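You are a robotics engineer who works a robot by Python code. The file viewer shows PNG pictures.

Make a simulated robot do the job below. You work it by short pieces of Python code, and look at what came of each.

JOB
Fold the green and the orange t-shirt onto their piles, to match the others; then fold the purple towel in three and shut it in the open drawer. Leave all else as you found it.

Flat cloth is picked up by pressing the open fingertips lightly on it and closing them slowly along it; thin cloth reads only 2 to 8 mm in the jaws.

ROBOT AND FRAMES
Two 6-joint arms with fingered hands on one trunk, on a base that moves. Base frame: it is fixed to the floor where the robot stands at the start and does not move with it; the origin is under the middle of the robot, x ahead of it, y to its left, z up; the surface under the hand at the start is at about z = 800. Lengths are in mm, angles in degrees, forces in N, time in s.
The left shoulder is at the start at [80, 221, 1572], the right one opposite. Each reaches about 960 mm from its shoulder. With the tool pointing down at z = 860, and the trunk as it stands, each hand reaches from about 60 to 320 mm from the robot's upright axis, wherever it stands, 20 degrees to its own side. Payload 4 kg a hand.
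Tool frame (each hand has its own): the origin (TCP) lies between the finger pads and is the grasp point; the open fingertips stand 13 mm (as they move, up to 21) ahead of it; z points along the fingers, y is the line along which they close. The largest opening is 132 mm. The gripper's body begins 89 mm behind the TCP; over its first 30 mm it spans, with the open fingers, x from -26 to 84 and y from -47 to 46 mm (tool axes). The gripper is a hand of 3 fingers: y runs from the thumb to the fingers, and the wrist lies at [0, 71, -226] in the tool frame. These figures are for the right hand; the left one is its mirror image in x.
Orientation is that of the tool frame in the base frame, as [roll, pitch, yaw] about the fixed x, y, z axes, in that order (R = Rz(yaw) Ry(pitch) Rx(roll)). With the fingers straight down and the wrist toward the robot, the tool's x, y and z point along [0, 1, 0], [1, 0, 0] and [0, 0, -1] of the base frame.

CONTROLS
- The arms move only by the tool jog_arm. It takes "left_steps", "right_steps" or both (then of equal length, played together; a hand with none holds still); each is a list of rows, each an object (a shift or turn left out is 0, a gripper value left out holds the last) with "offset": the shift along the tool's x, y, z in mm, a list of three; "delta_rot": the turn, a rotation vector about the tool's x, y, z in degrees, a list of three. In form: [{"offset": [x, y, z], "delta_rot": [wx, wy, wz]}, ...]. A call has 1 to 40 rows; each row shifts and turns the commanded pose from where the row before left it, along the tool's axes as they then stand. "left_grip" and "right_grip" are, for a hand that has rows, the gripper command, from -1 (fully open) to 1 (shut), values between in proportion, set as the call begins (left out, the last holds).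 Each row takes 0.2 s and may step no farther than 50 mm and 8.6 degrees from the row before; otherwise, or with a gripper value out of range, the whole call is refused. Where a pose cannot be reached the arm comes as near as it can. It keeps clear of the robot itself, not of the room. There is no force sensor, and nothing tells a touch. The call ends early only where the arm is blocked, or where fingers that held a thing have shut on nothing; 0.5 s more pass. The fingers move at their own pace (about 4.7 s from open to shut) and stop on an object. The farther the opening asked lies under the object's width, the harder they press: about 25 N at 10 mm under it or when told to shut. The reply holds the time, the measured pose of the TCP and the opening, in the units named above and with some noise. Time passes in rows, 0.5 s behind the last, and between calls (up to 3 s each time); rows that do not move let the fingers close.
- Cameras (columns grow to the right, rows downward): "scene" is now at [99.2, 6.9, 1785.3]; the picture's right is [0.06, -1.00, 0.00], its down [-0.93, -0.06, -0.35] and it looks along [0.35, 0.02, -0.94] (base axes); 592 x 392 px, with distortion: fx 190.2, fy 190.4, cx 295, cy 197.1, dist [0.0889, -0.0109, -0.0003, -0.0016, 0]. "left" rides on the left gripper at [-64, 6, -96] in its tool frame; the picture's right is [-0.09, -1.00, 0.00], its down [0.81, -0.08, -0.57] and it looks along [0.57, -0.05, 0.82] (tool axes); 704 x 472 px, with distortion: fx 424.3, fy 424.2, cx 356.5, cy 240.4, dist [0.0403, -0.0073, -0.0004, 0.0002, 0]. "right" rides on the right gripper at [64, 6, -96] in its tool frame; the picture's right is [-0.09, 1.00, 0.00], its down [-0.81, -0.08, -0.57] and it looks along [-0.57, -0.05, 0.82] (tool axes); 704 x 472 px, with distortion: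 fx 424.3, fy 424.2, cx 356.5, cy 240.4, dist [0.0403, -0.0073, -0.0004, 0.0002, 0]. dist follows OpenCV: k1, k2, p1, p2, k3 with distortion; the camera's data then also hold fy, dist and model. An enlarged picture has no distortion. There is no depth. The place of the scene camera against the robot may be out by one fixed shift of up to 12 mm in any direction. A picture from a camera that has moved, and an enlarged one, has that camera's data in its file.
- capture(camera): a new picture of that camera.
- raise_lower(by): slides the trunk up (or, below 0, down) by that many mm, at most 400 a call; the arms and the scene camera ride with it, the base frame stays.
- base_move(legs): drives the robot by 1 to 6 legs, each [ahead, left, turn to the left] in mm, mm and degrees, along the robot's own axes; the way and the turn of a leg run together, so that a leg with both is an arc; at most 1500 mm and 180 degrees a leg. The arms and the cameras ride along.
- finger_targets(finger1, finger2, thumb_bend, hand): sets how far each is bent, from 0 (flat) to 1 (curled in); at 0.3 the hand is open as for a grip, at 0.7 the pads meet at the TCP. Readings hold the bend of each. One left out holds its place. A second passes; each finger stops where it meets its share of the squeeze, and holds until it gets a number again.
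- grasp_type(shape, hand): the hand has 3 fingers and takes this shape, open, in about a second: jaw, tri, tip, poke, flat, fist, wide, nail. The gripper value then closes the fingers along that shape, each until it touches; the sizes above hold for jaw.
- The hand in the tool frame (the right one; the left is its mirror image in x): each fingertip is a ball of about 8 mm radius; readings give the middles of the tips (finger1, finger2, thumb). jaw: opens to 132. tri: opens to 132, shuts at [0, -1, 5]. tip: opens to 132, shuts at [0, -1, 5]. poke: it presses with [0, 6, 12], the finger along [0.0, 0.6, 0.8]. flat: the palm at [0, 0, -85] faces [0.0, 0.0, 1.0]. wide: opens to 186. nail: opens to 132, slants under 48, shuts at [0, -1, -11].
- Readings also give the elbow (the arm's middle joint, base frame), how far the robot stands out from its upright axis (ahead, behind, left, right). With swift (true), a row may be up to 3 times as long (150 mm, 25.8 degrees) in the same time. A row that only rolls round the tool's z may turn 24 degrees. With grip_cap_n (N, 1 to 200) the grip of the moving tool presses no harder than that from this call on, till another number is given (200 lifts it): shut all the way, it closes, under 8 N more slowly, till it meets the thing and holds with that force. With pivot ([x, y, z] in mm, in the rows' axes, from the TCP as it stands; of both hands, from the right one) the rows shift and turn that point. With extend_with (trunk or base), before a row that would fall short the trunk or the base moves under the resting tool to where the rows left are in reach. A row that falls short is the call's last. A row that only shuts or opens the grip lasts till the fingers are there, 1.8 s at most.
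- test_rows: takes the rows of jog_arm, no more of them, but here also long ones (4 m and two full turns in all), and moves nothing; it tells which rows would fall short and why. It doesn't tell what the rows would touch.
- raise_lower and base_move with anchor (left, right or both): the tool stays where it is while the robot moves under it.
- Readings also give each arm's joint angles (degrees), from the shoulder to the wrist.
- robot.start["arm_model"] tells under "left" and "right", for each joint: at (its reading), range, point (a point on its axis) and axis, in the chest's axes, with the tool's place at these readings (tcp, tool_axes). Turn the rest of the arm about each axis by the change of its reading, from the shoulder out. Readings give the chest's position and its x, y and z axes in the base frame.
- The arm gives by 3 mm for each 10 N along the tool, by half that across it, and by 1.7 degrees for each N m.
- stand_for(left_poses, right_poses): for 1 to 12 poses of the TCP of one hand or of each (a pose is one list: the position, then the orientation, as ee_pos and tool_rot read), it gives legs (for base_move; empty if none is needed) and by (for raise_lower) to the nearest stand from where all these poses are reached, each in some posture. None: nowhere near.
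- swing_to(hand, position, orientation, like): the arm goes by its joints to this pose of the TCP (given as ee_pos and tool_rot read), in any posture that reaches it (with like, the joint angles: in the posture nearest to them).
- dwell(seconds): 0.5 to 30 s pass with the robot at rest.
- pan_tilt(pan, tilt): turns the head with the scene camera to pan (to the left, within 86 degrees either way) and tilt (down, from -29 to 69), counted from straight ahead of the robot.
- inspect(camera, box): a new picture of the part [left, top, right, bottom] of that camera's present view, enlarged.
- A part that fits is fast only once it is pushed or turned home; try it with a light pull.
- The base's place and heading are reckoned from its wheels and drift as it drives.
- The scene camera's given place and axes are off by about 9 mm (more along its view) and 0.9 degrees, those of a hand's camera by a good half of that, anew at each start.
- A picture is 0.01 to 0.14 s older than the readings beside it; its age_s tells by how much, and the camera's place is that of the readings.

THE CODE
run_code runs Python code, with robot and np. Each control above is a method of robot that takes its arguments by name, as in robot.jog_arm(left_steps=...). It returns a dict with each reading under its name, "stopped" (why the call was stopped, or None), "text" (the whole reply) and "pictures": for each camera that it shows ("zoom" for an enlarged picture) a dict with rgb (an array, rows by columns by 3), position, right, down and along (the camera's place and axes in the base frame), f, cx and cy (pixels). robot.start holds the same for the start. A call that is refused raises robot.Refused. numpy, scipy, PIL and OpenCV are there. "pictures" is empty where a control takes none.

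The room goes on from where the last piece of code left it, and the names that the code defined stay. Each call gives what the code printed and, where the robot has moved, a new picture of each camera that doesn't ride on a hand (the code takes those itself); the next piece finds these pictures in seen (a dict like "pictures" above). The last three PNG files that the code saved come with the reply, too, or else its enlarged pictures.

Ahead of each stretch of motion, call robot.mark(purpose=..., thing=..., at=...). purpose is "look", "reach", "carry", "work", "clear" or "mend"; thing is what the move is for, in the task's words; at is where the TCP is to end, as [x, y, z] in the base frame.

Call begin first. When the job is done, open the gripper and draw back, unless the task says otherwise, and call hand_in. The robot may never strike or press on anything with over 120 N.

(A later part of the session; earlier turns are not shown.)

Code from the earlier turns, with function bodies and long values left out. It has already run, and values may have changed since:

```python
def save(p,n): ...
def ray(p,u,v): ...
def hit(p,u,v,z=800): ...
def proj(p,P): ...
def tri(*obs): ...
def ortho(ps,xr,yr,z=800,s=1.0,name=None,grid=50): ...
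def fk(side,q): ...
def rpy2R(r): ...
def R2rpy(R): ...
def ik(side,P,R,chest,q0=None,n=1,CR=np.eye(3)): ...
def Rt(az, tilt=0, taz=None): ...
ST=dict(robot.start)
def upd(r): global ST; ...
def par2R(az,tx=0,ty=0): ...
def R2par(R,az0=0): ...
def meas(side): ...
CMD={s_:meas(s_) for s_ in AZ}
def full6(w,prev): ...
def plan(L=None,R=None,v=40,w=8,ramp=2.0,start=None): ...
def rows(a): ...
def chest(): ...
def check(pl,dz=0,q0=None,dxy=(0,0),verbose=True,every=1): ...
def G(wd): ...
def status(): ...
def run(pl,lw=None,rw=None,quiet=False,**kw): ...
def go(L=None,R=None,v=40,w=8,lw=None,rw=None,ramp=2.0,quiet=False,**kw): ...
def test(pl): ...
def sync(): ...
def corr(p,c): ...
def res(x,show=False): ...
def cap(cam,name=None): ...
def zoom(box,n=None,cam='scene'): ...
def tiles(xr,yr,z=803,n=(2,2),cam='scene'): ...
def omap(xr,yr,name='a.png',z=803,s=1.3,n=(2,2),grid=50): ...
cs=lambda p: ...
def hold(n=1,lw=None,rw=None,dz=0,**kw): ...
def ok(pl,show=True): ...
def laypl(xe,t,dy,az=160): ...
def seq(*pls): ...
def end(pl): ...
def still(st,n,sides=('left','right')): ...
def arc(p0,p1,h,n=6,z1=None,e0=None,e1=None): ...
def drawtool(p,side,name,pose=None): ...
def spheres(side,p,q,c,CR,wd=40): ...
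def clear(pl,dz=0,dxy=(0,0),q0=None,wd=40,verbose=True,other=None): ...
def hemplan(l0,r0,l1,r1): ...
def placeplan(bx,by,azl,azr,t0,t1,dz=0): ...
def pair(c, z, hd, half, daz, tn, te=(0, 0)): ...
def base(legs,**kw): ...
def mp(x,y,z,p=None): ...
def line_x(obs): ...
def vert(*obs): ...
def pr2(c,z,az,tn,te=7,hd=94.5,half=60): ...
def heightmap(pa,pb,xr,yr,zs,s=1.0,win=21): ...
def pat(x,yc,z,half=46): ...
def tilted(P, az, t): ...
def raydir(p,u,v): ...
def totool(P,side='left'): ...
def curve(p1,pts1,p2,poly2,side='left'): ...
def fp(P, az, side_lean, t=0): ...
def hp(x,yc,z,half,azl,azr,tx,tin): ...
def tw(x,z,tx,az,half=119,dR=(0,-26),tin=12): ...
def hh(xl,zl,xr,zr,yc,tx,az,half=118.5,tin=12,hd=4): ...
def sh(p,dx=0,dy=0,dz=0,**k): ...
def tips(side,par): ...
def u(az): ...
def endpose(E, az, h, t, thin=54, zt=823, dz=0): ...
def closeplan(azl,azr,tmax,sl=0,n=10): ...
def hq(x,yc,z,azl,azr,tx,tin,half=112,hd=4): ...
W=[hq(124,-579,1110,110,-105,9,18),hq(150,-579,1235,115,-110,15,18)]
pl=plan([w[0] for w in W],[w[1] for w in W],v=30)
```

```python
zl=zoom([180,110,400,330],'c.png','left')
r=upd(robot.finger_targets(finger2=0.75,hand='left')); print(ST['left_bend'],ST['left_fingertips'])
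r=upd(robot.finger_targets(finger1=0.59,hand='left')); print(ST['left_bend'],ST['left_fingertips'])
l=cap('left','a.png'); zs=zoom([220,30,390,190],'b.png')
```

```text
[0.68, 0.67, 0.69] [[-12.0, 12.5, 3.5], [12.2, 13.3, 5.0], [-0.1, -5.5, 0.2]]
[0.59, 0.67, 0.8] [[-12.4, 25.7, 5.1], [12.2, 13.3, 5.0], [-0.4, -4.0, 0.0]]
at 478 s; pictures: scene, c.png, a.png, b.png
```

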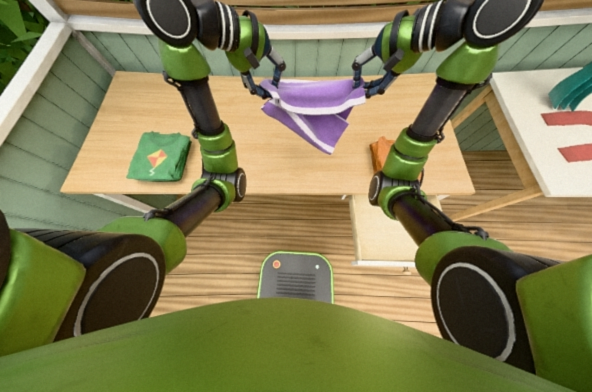

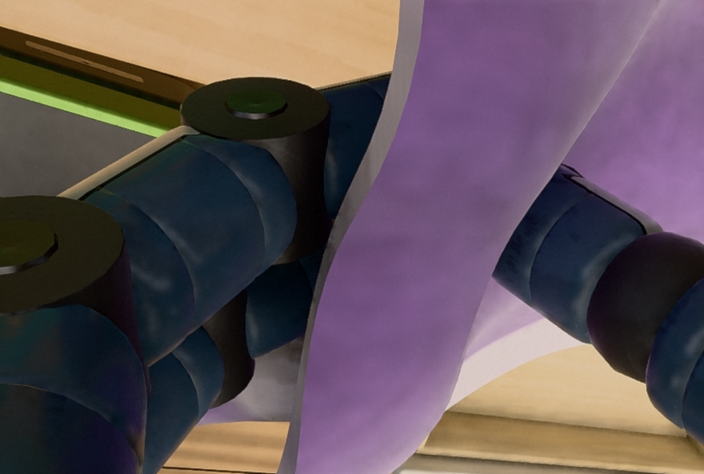

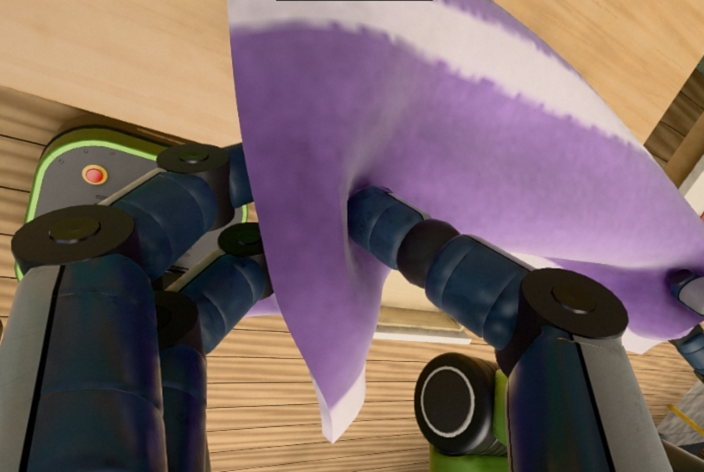

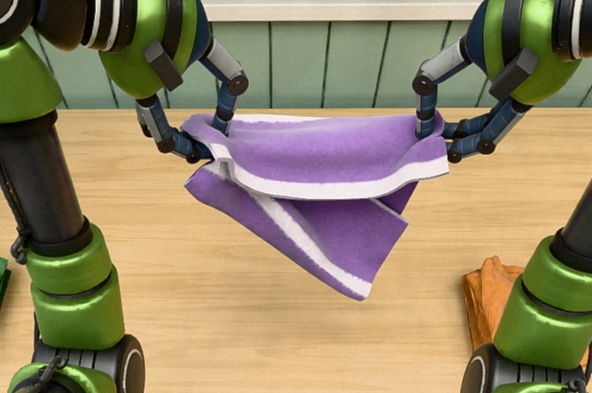

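```python
r=upd(robot.finger_targets(finger1=0.75,hand='left')); print(ST['left_bend'],ST['left_fingertips'])
base([[155,0,0]])
l=cap('left','a.png'); r_=cap('right','b.png'); zs=zoom([250,60,380,170],'c.png')
```

```text
[0.68, 0.67, 0.8] [[-11.6, 13.0, 3.6], [12.2, 13.3, 5.0], [0.0, -5.4, 0.4]]
left pose [480.3, -19.5, 1235.0, 115.2, 14.8, -18.0] d [0.0, 0.0, 0.0, 0.0, 0.0, 0.0] w 6.5 bend [0.68, 0.67, 0.8] q [-1.0, 36.0, 127.0, 55.0, -108.0, 158.0]
right pose [495.9, -241.8, 1234.7, -109.6, 14.8, 18.1] d [0.0, 0.0, 0.0, 0.0, 0.0, 0.0] w 0.0 bend [0.71, 0.7, 0.68] q [7.0, 37.0, 125.0, 63.0, -110.0, 153.0]
t 481.6 chest [-63.0, -117.5, 1381.7] base [-69.4, -119.3, 1.9]
at 482 s; pictures: scene, a.png, b.png, c.png
```

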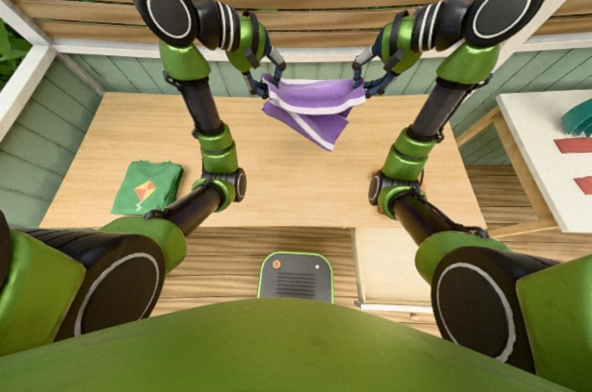

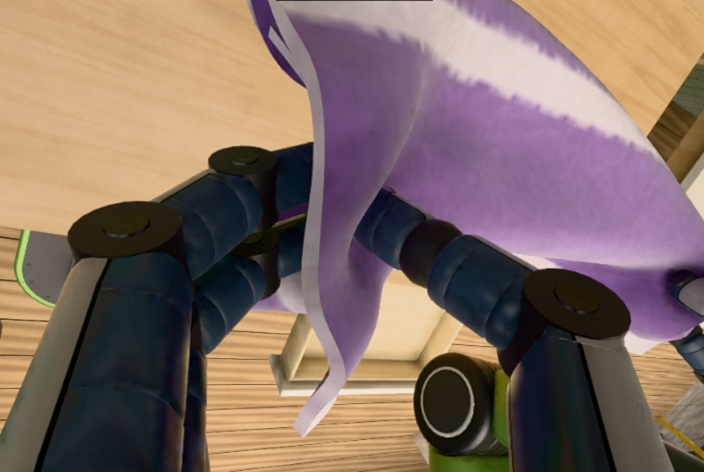

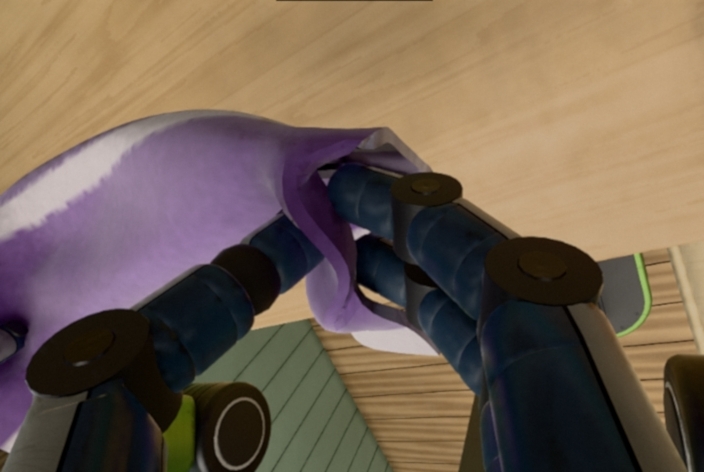

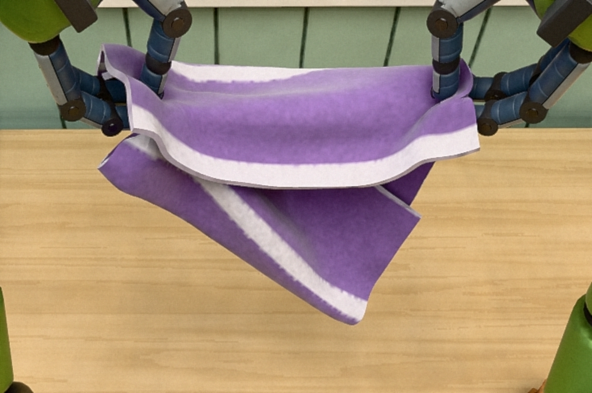

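```python
robot.mark(purpose="mend",thing="purple towel",at=[500,-100,830])
W=[hq(465,-140,1130,109,-103,8,18),hq(445,-148,1035,102,-96,2,18)]
pl=plan([w[0] for w in W],[w[1] for w in W],v=28); print(ok(pl)); _=clear(pl,verbose=2,wd=0)
run(pl)
l=cap('left','a.png'); r_=cap('right','b.png'); zs=zoom([255,125,375,215],'c.png')
```

```text
True
clearance 151 at row 10 of 10 parts [15, 15] ikerr 0.0 at 8
   left [  -2.   14.  118.   55. -108.  133.] [  -1.   36.  126.   59. -103.  157.]
   right [   7.   16.  115.   62. -112.  126.] [  10.   37.  124.   66. -110.  152.]
left pose [436.0, -36.7, 1035.6, 101.9, 2.3, -18.0] d [-1.2, -0.4, 0.6, -0.1, 0.3, -0.0] w 6.2 bend [0.68, 0.67, 0.8] q [-3.0, 14.0, 118.0, 59.0, -103.0, 134.0]
right pose [451.3, -259.3, 1035.9, -96.3, 2.1, 18.3] d [-1.5, 0.4, 0.9, -0.3, 0.1, 0.3] w 0.0 bend [0.71, 0.7, 0.68] q [10.0, 16.0, 116.0, 66.0, -112.0, 126.0]
t 484.9 chest [-65.6, -117.6, 1381.7] base [-69.4, -119.2, 1.9]
at 485 s; pictures: scene, a.png, b.png, c.png
```

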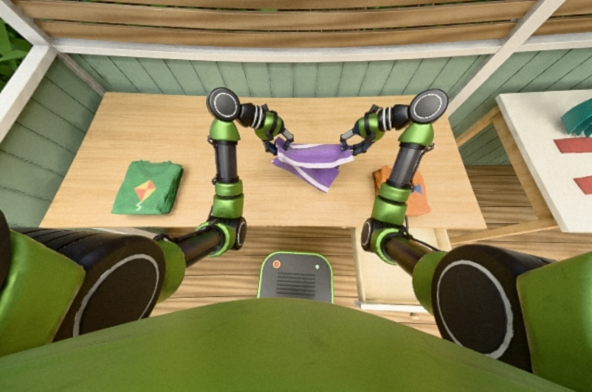

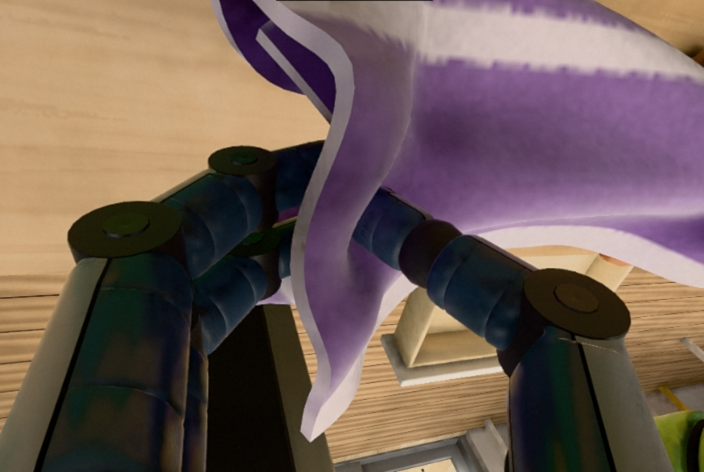

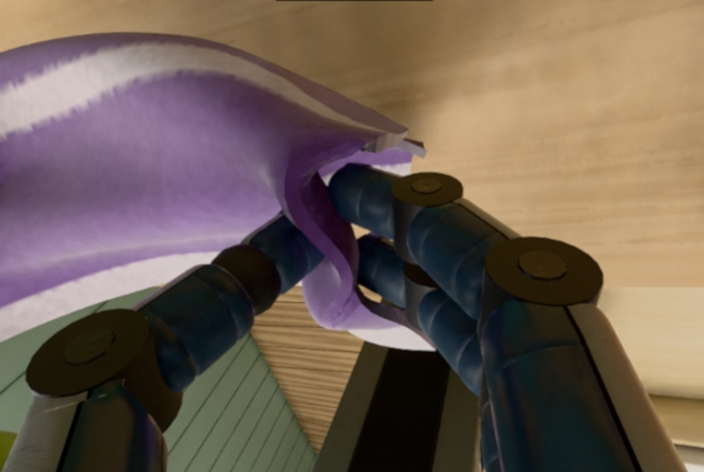

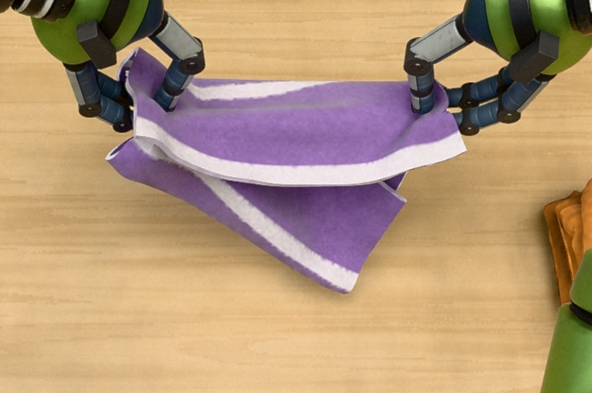

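```python
print(tri((zs,349,292),(r_,411,163)),tri((zs,406,200),(r_,424,155)))
print([hit(zs,349,292,z).round() for z in (800,815,830)])
print([hit(zs,107,159,z).round() for z in (1020,1000,980)])
```

```text
(array([ 376.3, -220.2,  821.7]), [0.4, 0.4]) (array([ 426.6, -255.9,  924.3]), [0.8, 0.8])
[array([ 386., -223.,  800.]), array([ 379., -221.,  815.]), array([ 373., -219.,  830.])]
[array([ 390.,    2., 1020.]), array([ 402.,    6., 1000.]), array([415.,  10., 980.])]
at 485 s; pictures: none, as the robot has not moved
```

```python
Lw=[tilted([462,-14,992],101,19),tilted([494,18,922],100,21),tilted([496,36,866],98,23),tilted([484,42,827],97,24)]
Rw=[tilted([478,-237,992],-95,19),tilted([511,-205,925],-93,20),tilted([515,-187,876],-91,21),tilted([503,-181,846],-90,22)]
pl=plan(Lw,Rw,v=20); print(ok(pl)); _=clear(pl,verbose=2,wd=0)
if ok(pl): run(pl)
l=cap('left','a.png'); r_=cap('right','b.png'); omap((300,700),(-330,180),'c.png',z=812,s=1.7)
```

```text
True
clearance 151 at row 0 of 14 parts [15, 15] ikerr 0.0 at 1
   left [  -2.   14.   78.   59. -103.   90.] [ 10.  15. 117.  64. -95. 133.]
   right [   1.   16.   79.   61. -111.   95.] [ 10.  18. 115.  66. -92. 126.]
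left pose [484.1, 42.4, 828.3, 97.0, 3.2, -23.6] d [0.1, 0.4, 1.3, 0.0, 0.3, 0.2] w 6.2 bend [0.68, 0.68, 0.8] q [10.0, 13.0, 80.0, 64.0, -95.0, 91.0]
right pose [501.3, -180.2, 846.4, -90.2, 0.2, 22.1] d [-1.7, 0.8, 0.4, -0.2, 0.2, 0.1] w 0.0 bend [0.71, 0.7, 0.68] q [1.0, 15.0, 81.0, 62.0, -92.0, 96.0]
t 488.9 chest [-65.7, -117.0, 1381.7] base [-69.4, -119.2, 1.9]
at 489 s; pictures: scene, a.png, b.png, c.png
```

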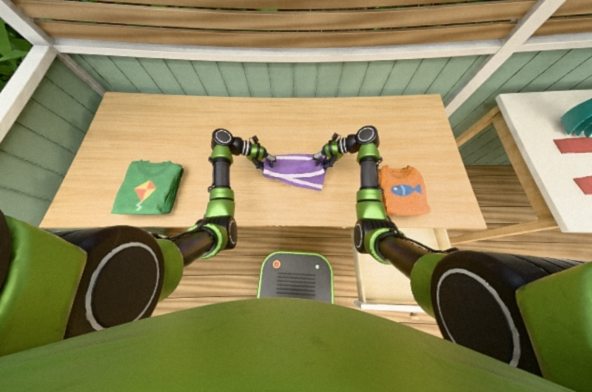

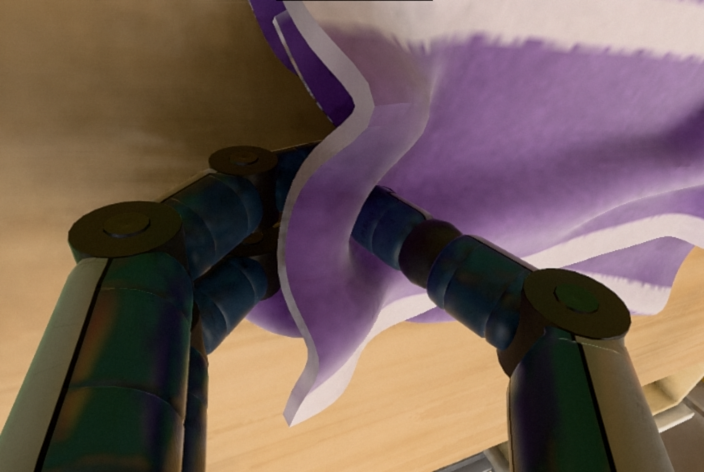

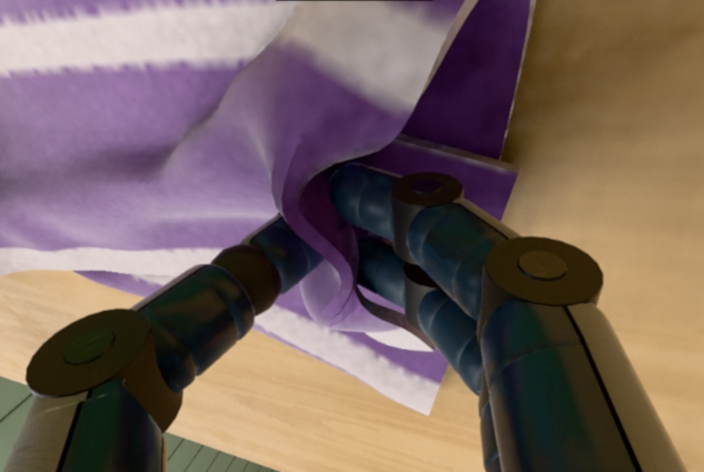

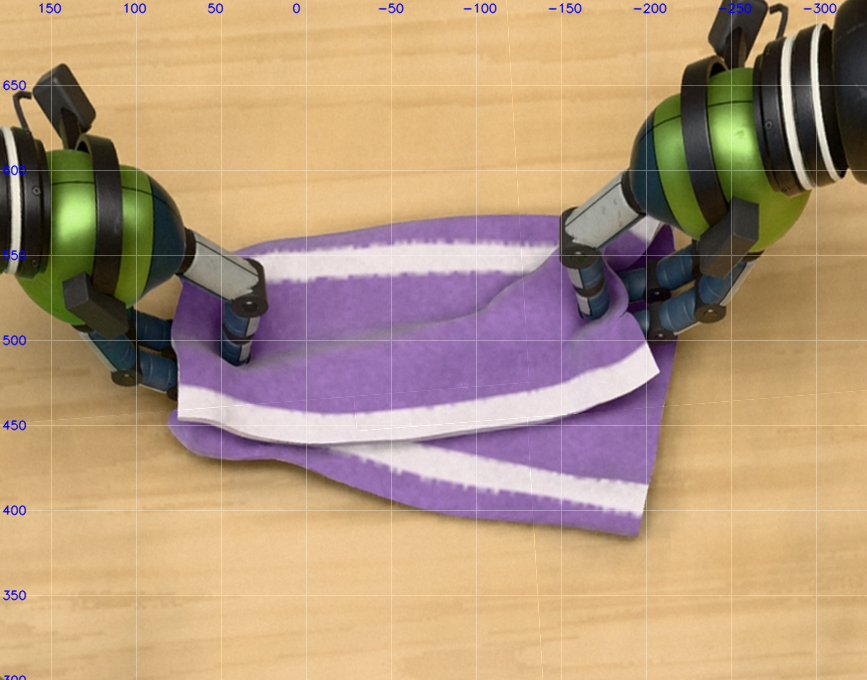

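```python
zs=zoom([255,140,300,185],'b.png'); zl=zoom([200,0,480,440],'a.png','left')
Qc=tri((l,290,425),mp(454,75,812)); print(Qc,totool(Qc[0]))
curve(l,[(312,365),(290,300),(283,240),(300,180),(350,130),(362,90),(330,45),(295,5)],cap('scene'),[mp(454,75,812)[1:],mp(480,75,812)[1:],mp(500,79,812)[1:],mp(530,73,812)[1:]]) if False else None
print(hit(r_,515,172,812),hit(r_,429,414,812),hit(r_,532,5,806),hit(r_,505,155,806))
```

```text
(array([432.7,  64.5, 852.8]), [0.8, 0.8]) [ 48.1  15.9 -34.1]
[ 508.77674741 -220.07048665  812.        ] [ 379.5427532  -195.59445438  812.        ] [ 549.41652963 -218.42027469  806.        ] [ 511.03623319 -216.45375534  806.        ]
at 489 s; pictures: b.png, a.png
```

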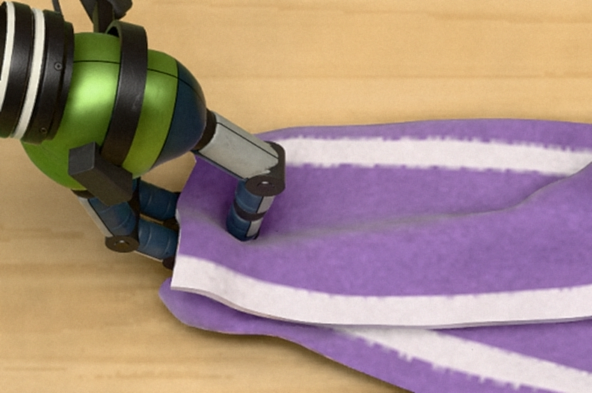

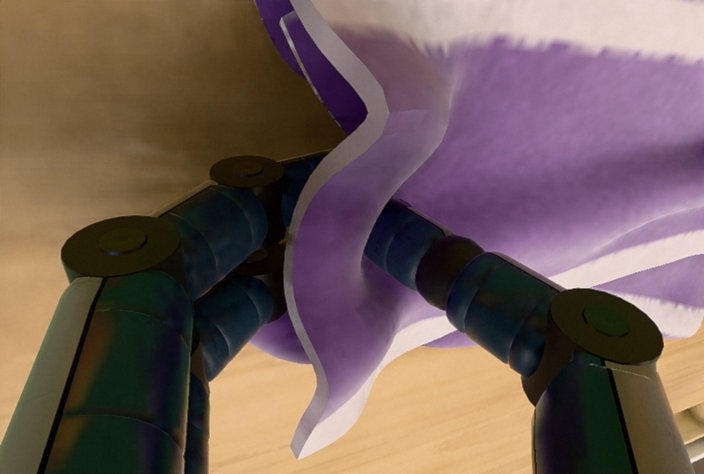

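```python
robot.mark(purpose="mend",thing="purple towel",at=[470,46,848])
pl=plan([tilted([482,42,833],97,26),tilted([470,44,848],97,32)],None,v=5,w=3,ramp=0); print(len(pl['left']),ok(pl))
run(pl,lw=30)
l=cap('left'); zl=zoom([150,0,530,440],'a.png','left'); zs=zoom([250,135,310,190],'b.png')
print(ST['left_fingertips'])
```

```text
7 True
left pose [469.5, 44.6, 848.8, 97.1, 4.0, -31.7] d [-0.5, 0.6, 0.8, 0.1, 0.1, 0.0] w 29.5 bend [0.61, 0.61, 0.61] q [13.0, 12.0, 82.0, 72.0, -98.0, 91.0]
right pose [501.4, -180.3, 846.4, -90.2, 0.2, 22.1] d [-1.6, 0.7, 0.4, -0.2, 0.2, 0.1] w 0.0 bend [0.71, 0.7, 0.68] q [1.0, 15.0, 81.0, 62.0, -92.0, 96.0]
t 490.5 chest [-65.7, -116.9, 1381.7] base [-69.4, -119.2, 1.9]
[[-12.1, 21.7, 5.5], [11.9, 22.9, 5.1], [-0.1, -23.4, 4.6]]
at 491 s; pictures: scene, a.png, b.png
```

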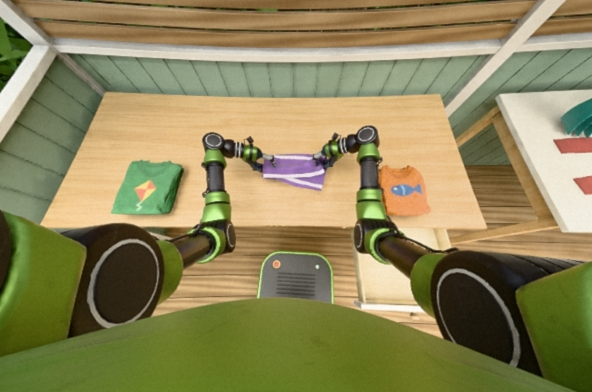

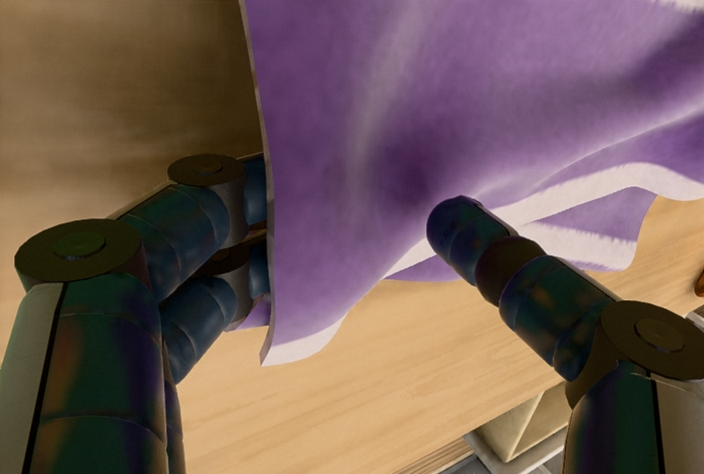

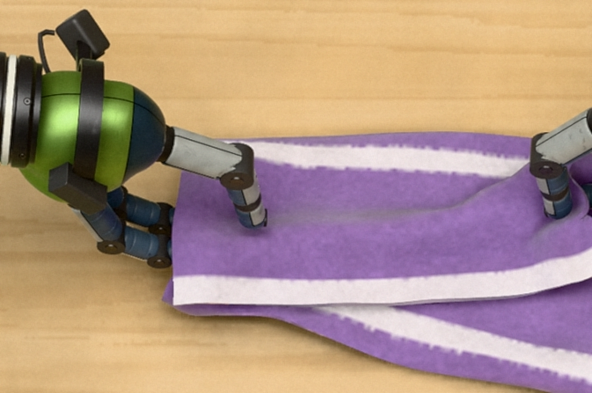

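```python
print(tri((zl,263,365),(zs,174,304)))
pl=plan([tilted([466,41,854],97,32)],None,v=3,w=3,ramp=0); pl=seq(pl,still(end(pl),4,('left',))); print(len(pl['left']))
run(pl,lw=0,quiet=True)
zl=zoom([150,0,530,440],'c.png','left')
print(ST['left_fingertips'])
pl=plan([tilted([470,50,900],100,26)],[tilted([495,-181,900],-94,22)],v=16); print(ok(pl)); run(pl)
l=cap('left','a.png'); zs=zoom([245,130,345,200],'b.png')
```

```text
(array([418.1,  66.4, 836. ]), [0.9, 0.9])
8
[[-12.2, 5.3, 6.3], [11.9, 10.2, 7.3], [0.1, -9.2, 6.2]]
True
left pose [469.8, 50.4, 901.4, 100.0, 4.7, -25.7] d [-0.2, 0.4, 1.4, -0.0, 0.2, -0.1] w 0.0 bend [0.71, 0.7, 0.7] q [12.0, 11.0, 95.0, 68.0, -99.0, 102.0]
right pose [493.6, -180.6, 900.0, -94.0, 1.4, 21.8] d [-1.4, 0.4, 0.0, -0.0, -0.1, -0.2] w 0.0 bend [0.71, 0.7, 0.68] q [1.0, 14.0, 93.0, 62.0, -94.0, 106.0]
t 494.6 chest [-65.6, -117.0, 1381.7] base [-69.4, -119.3, 1.9]
at 495 s; pictures: scene, c.png, a.png, b.png
```

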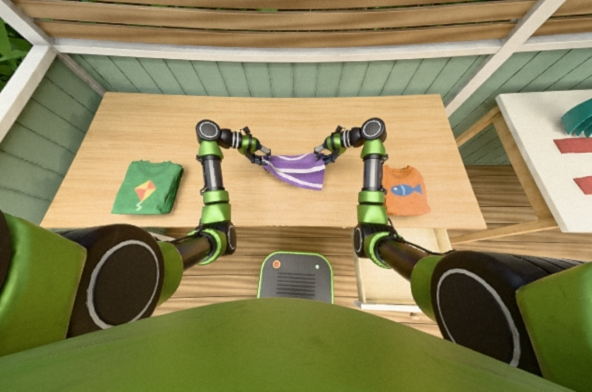

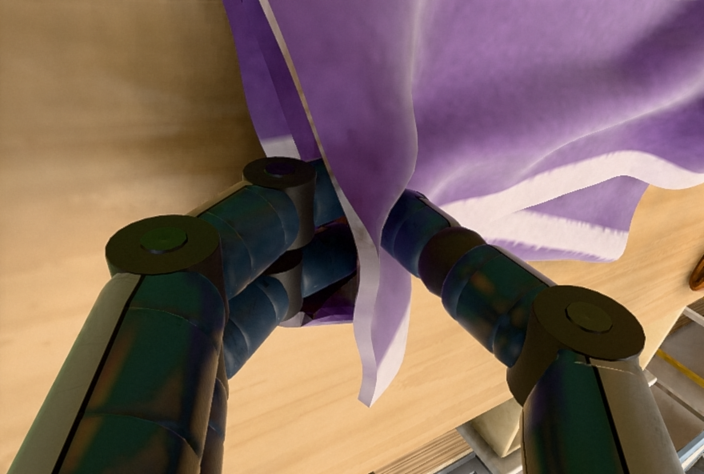

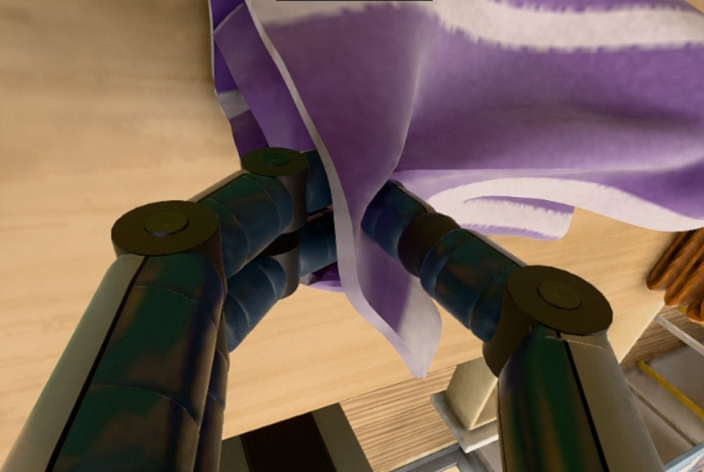

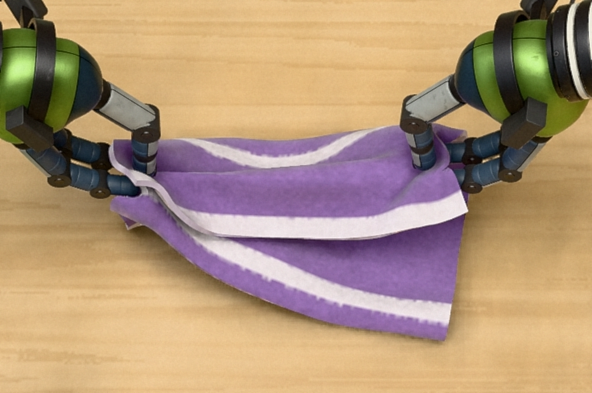

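```python
print(ST['left_fingertips'])
r=upd(robot.finger_targets(finger2=0.58,hand='left')); print(ST['left_bend'],ST['left_fingertips'])
l=cap('left','a.png'); zs=zoom([245,130,345,200],'b.png')
```

```text
[[-11.8, 5.2, 5.4], [11.3, 7.7, 5.2], [0.8, -6.8, 4.6]]
[0.7, 0.57, 0.7] [[-12.3, 7.0, 6.5], [11.9, 28.5, 5.8], [-0.3, -1.2, 3.6]]
at 496 s; pictures: scene, a.png, b.png
```

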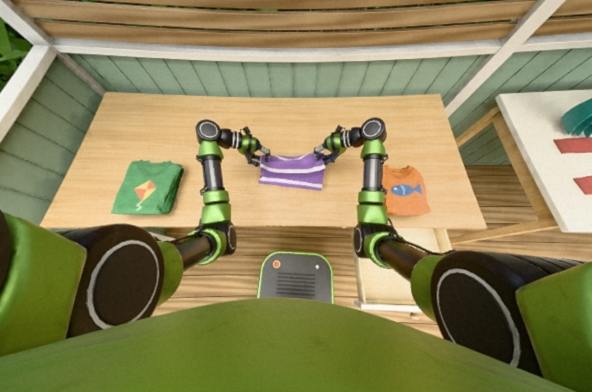

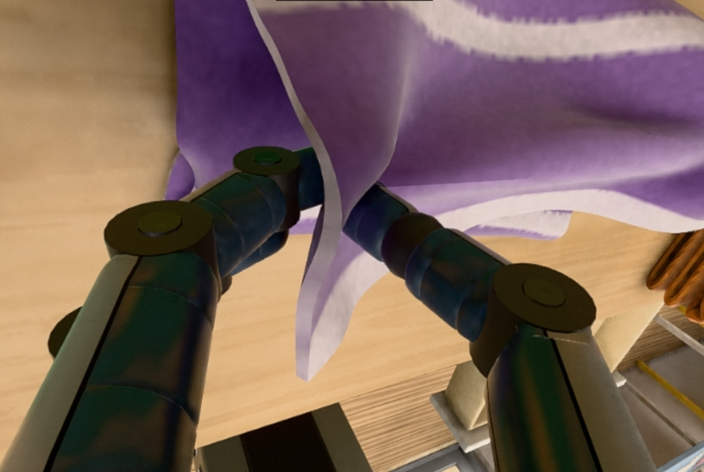

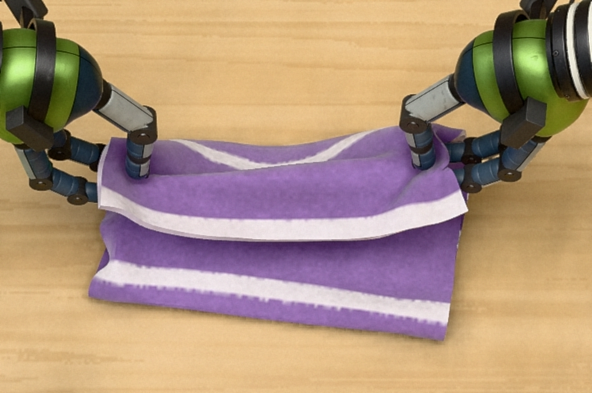

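```python
r=upd(robot.finger_targets(finger2=0.75,hand='left')); print(ST['left_bend'],ST['left_fingertips'])
l=cap('left','a.png'); r_=cap('right','b.png'); omap((300,700),(-300,180),'c.png',z=812,s=1.8)
```

```text
[0.7, 0.68, 0.7] [[-12.3, 7.0, 6.5], [11.9, 12.1, 3.8], [0.3, -2.6, 3.1]]
at 498 s; pictures: scene, a.png, b.png, c.png
```

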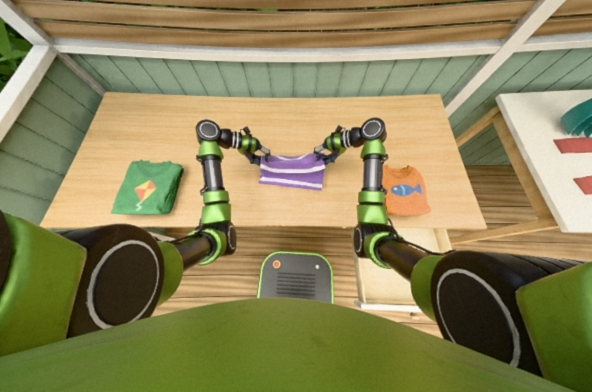

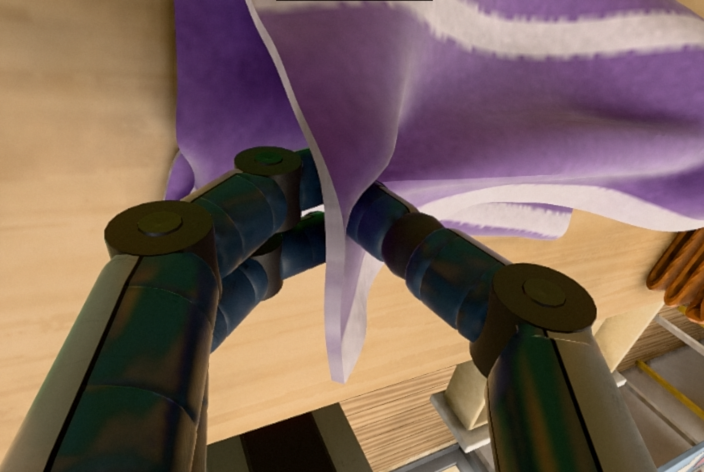

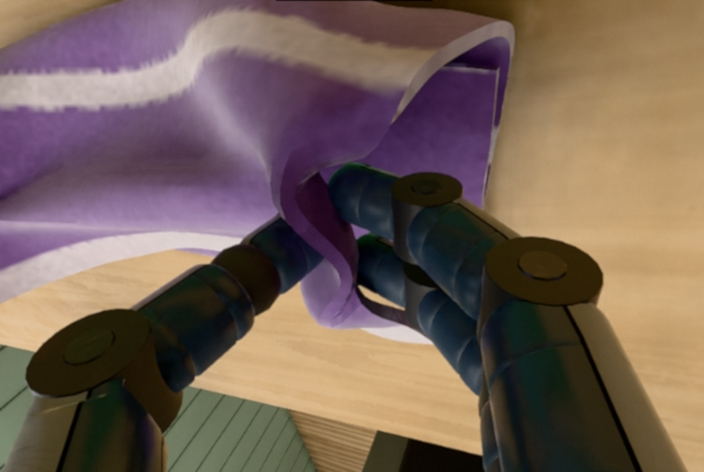

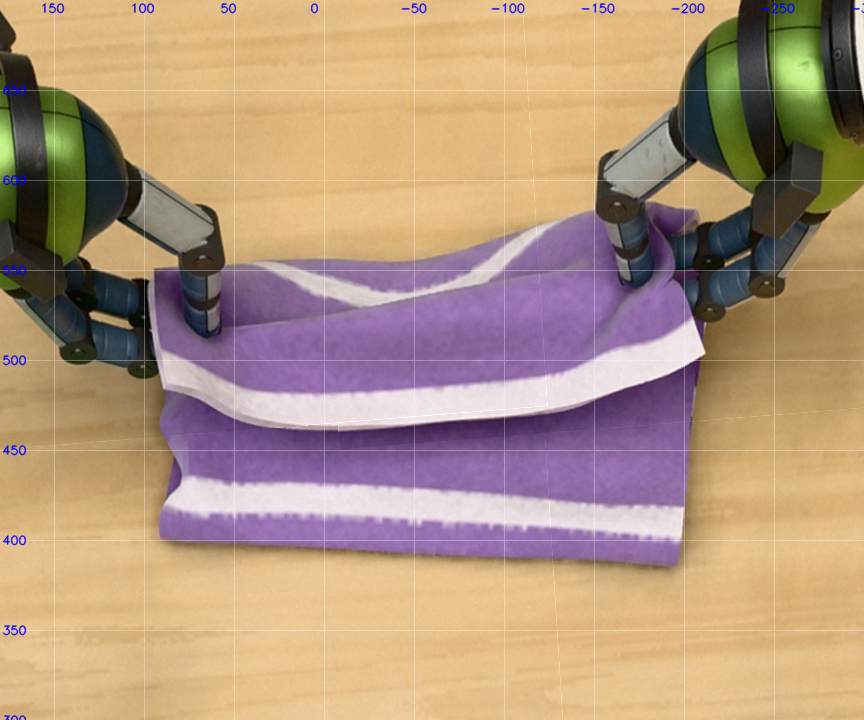

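```python
print(hit(r_,496,70,812))
robot.mark(purpose="mend",thing="purple towel",at=[450,-49,837])
Lw=[tilted([484,58,878],98,26),tilted([492,64,850],95,26),tilted([475,66,840],93,26),tilted([458,67,838],92,26)]
Rw=[tilted([492,-175,878],-94,22),tilted([484,-168,850],-94,23),tilted([463,-166,840],-94,24),tilted([445,-165,838],-94,24)]
pl=plan(Lw,Rw,v=14); print(ok(pl)); _=clear(pl,verbose=2,wd=0)
if ok(pl): run(pl)
l=cap('left','a.png'); r_=cap('right','b.png'); omap((300,700),(-300,180),'c.png',z=815,s=1.8)
```

```text
[ 512.99663879 -207.91025192  812.        ]
True
clearance 167 at row 0 of 10 parts [15, 15] ikerr 0.0 at 0
   left [  12.   11.   76.   66. -104.   88.] [ 14.  17.  93.  68. -99. 102.]
   right [ -1.   6.  86.  61. -93.  99.] [  1.  14.  91.  63. -87. 106.]
left pose [457.6, 66.9, 839.2, 92.1, 0.9, -25.9] d [-0.4, -0.1, 1.2, 0.1, 0.0, 0.1] w 0.0 bend [0.7, 0.69, 0.7] q [14.0, 12.0, 82.0, 66.0, -104.0, 89.0]
right pose [444.0, -164.4, 838.2, -94.0, 1.7, 23.8] d [-1.0, 0.6, 0.2, 0.0, -0.0, -0.1] w 0.0 bend [0.71, 0.7, 0.68] q [-0.0, 5.0, 92.0, 63.0, -88.0, 99.0]
t 501.0 chest [-65.9, -116.9, 1381.7] base [-69.4, -119.2, 1.9]
at 501 s; pictures: scene, a.png, b.png, c.png
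```

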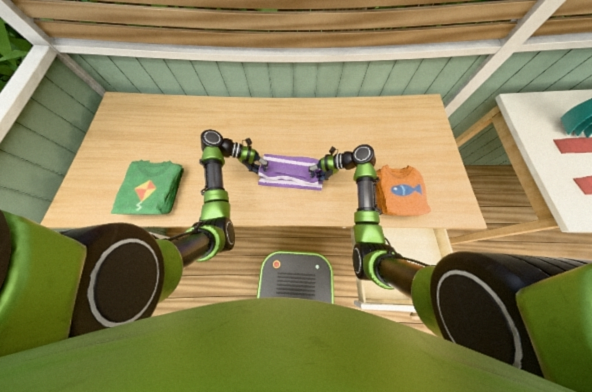

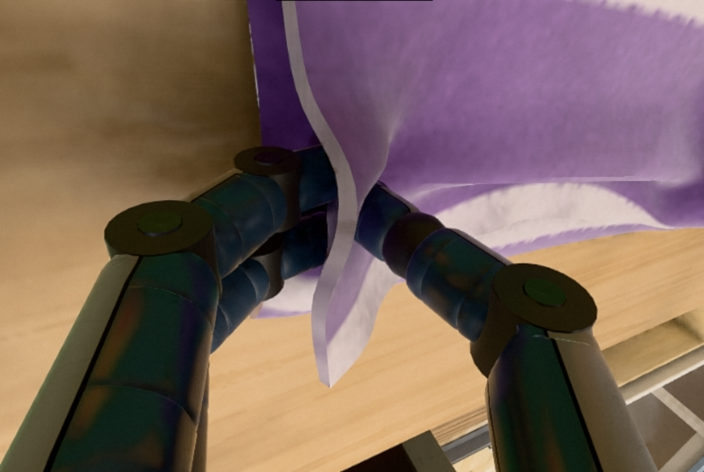

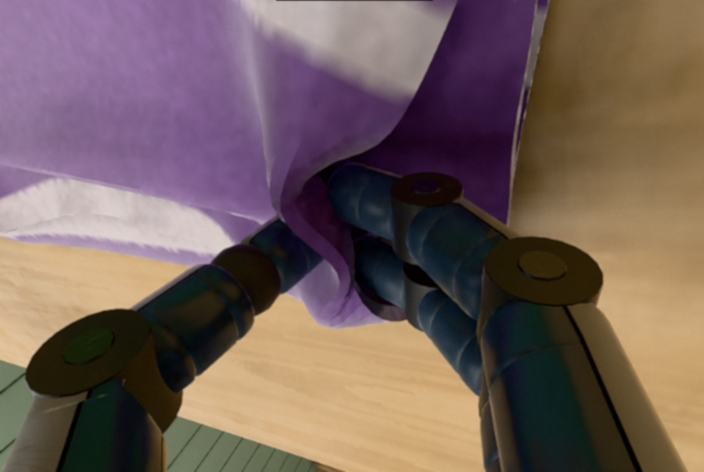

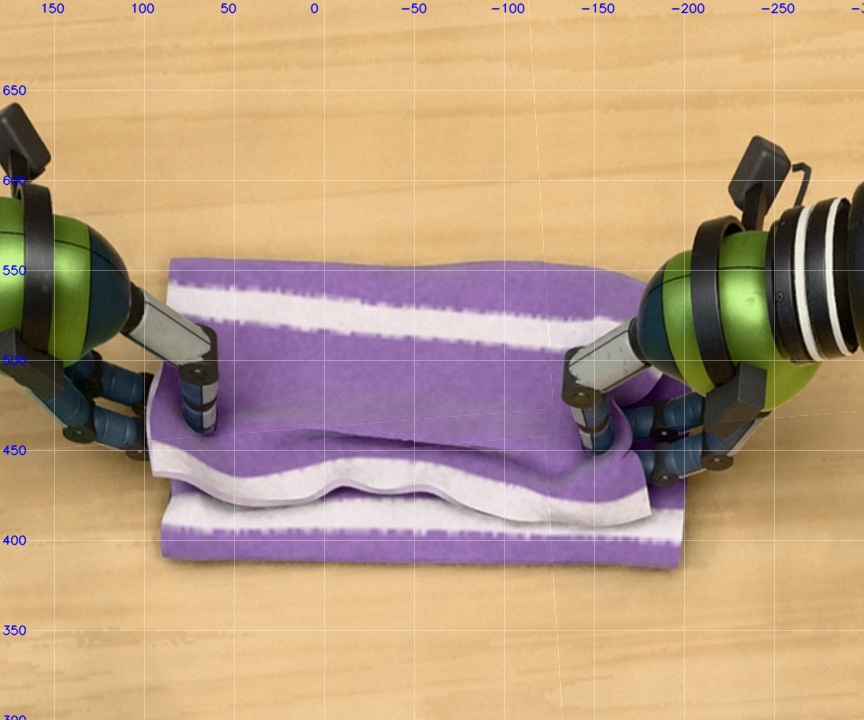

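```python
Lw=[tilted([446,66,858],92,26),tilted([434,66,868],92,26),tilted([440,66,850],92,26),tilted([450,66,837],92,26)]
Rw=[tilted([437,-166,858],-94,24),tilted([428,-166,868],-94,24),tilted([434,-166,850],-94,24),tilted([443,-166,837],-94,24)]
pl=plan(Lw,Rw,v=10); print(len(pl['left']),ok(pl))
if ok(pl): run(pl)
l=cap('left','a.png'); r_=cap('right','b.png'); omap((300,700),(-300,180),'c.png',z=815,s=1.8)
```

```text
11 True
left pose [449.2, 66.3, 837.7, 92.1, 0.9, -25.9] d [-0.8, 0.3, 0.7, 0.1, -0.1, 0.1] w 0.0 bend [0.7, 0.69, 0.7] q [14.0, 11.0, 83.0, 66.0, -104.0, 89.0]
right pose [441.7, -164.8, 837.8, -94.0, 1.7, 23.8] d [-1.3, 1.2, 0.8, 0.0, -0.0, -0.1] w 0.0 bend [0.71, 0.7, 0.68] q [-0.0, 4.0, 93.0, 63.0, -88.0, 99.0]
t 503.4 chest [-66.0, -116.9, 1381.7] base [-69.4, -119.2, 1.9]
at 504 s; pictures: scene, a.png, b.png, c.png
```

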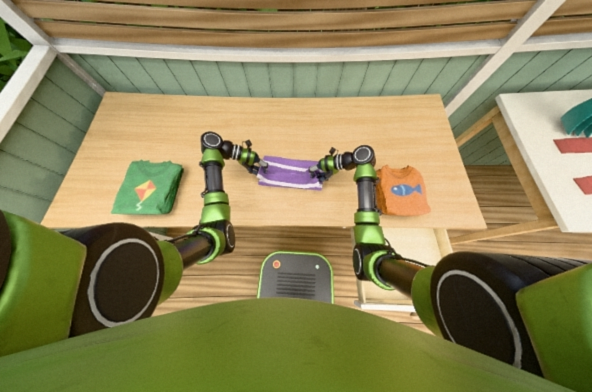

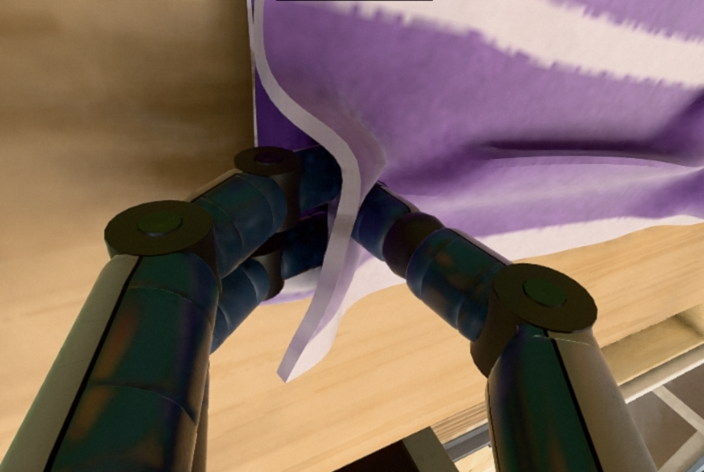

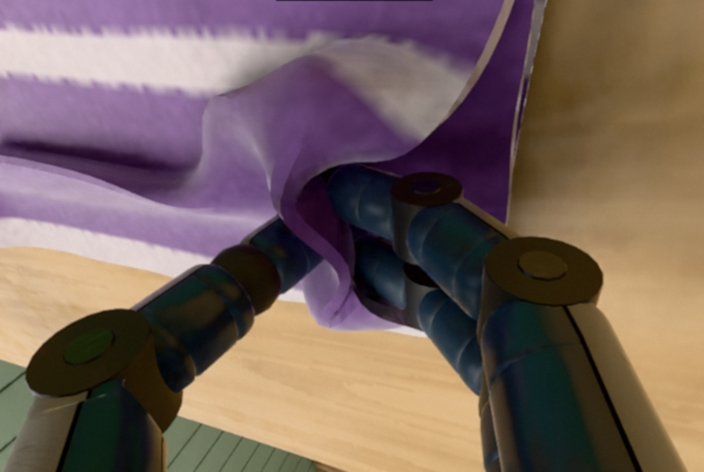

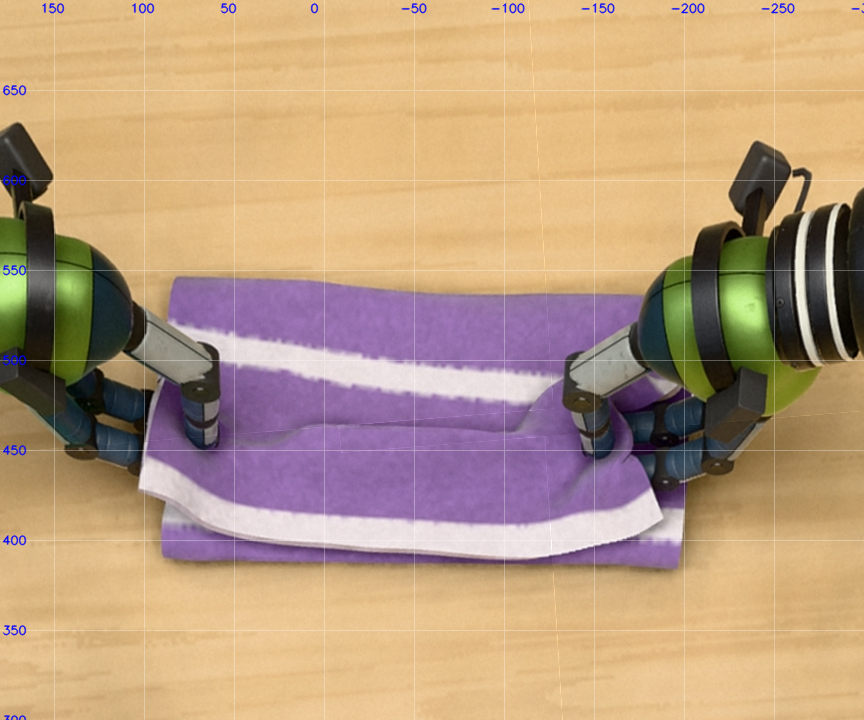

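```python
Lw=[tilted([468,65,860],92,26),tilted([500,64,884],92,26),tilted([480,65,886],92,26),tilted([463,65.5,862],92,26),tilted([454,66,838],92,26)]
Rw=[tilted([460,-167,860],-94,24),tilted([490,-168,884],-94,24),tilted([470,-167.5,886],-94,24),tilted([453,-167,862],-94,24),tilted([444,-166.5,838],-94,24)]
pl=plan(Lw,Rw,v=13); print(len(pl['left']),ok(pl))
if ok(pl): run(pl)
l=cap('left','a.png'); r_=cap('right','b.png'); omap((300,700),(-300,180),'c.png',z=815,s=1.8)
```

```text
15 True
left pose [452.9, 65.6, 839.0, 92.1, 0.9, -25.9] d [-1.1, -0.4, 1.0, 0.1, -0.1, 0.1] w 0.0 bend [0.7, 0.69, 0.7] q [14.0, 12.0, 83.0, 66.0, -104.0, 89.0]
right pose [442.7, -165.6, 838.7, -94.0, 1.7, 23.8] d [-1.3, 0.9, 0.7, 0.0, -0.0, -0.1] w 0.0 bend [0.71, 0.7, 0.68] q [-0.0, 5.0, 93.0, 63.0, -88.0, 99.0]
t 507.8 chest [-65.9, -116.9, 1381.7] base [-69.4, -119.2, 1.9]
at 508 s; pictures: scene, a.png, b.png, c.png
```

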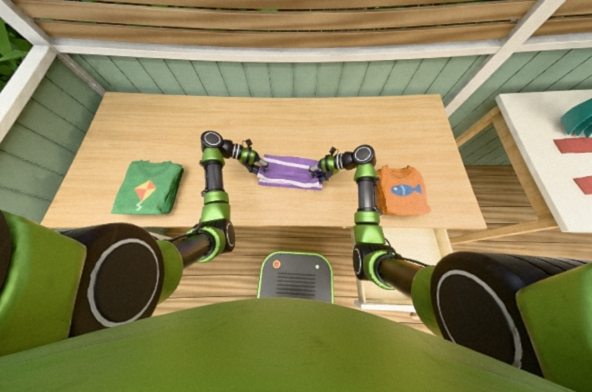

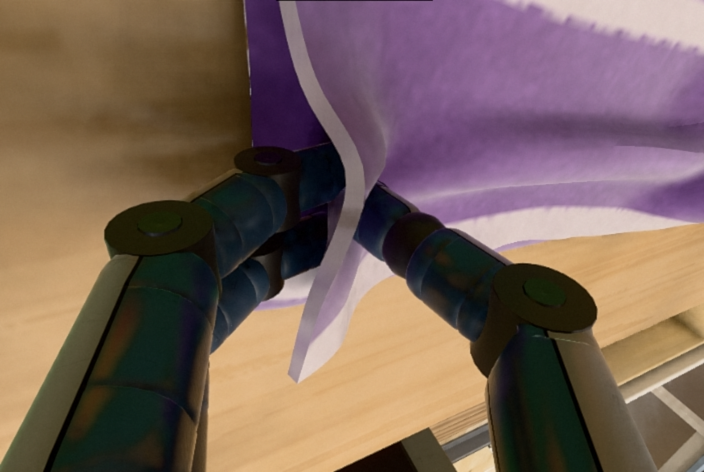

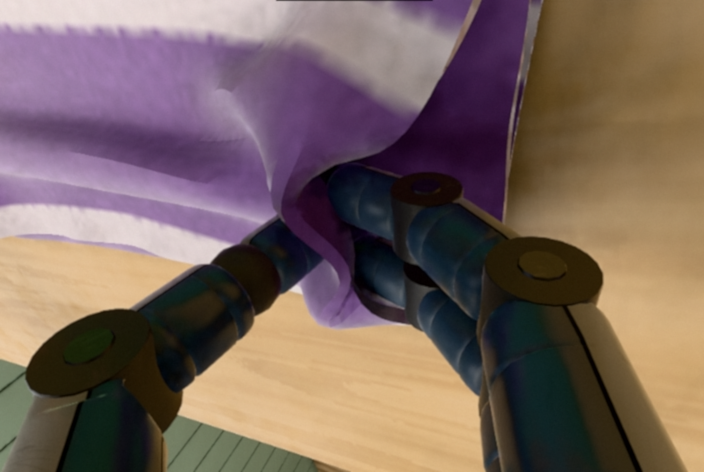

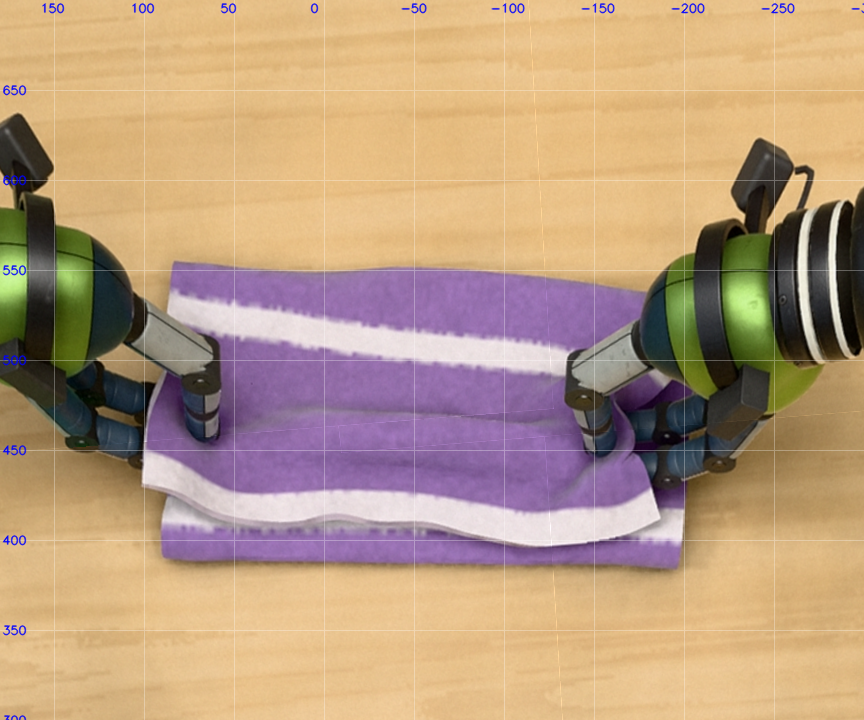

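```python
robot.mark(purpose="clear",thing="purple towel",at=[449,-53,835])
pl=plan([tilted([454,71,838],92,20)],[tilted([445,-171,838],-94,19)],v=1.2,w=1.5,ramp=0)
p2=plan([tilted([453,92,836],92,8),tilted([452,116,835],94,0)],[tilted([447,-195,834],-94,6),tilted([449,-222,833],-96,0)],v=9,w=4,ramp=1,start=end(pl))
pp=seq(pl,p2); print(len(pl['left']),len(pp['left']),ok(pp)); _=clear(pp,verbose=2,wd=30)
if ok(pp): run(pp,lw=30,rw=30)
l=cap('left','a.png'); r_=cap('right','b.png'); omap((300,700),(-300,180),'c.png',z=815,s=1.8)
```

```text
6 14 True
clearance 141 at row 0 of 13 parts [15, 15] ikerr 0.0 at 12
   left [   9.   11.   81.   41. -104.   88.] [  14.   13.   92.   66. -104.   93.]
   right [ -5.   5.  92.  39. -93.  99.] [ -0.   7.  96.  63. -88. 108.]
left pose [450.7, 116.1, 836.2, 94.1, 0.1, -0.2] d [-1.3, 0.1, 1.2, 0.1, 0.1, -0.2] w 30.2 bend [0.61, 0.61, 0.61] q [9.0, 10.0, 93.0, 42.0, -104.0, 94.0]
right pose [448.1, -221.3, 833.9, -96.0, 0.1, -0.1] d [-0.9, 0.7, 0.9, -0.0, 0.1, -0.1] w 32.0 bend [0.61, 0.61, 0.6] q [-4.0, 7.0, 98.0, 39.0, -93.0, 108.0]
t 511.4 chest [-66.0, -116.9, 1381.7] base [-69.4, -119.2, 1.9]
at 511 s; pictures: scene, a.png, b.png, c.png
```

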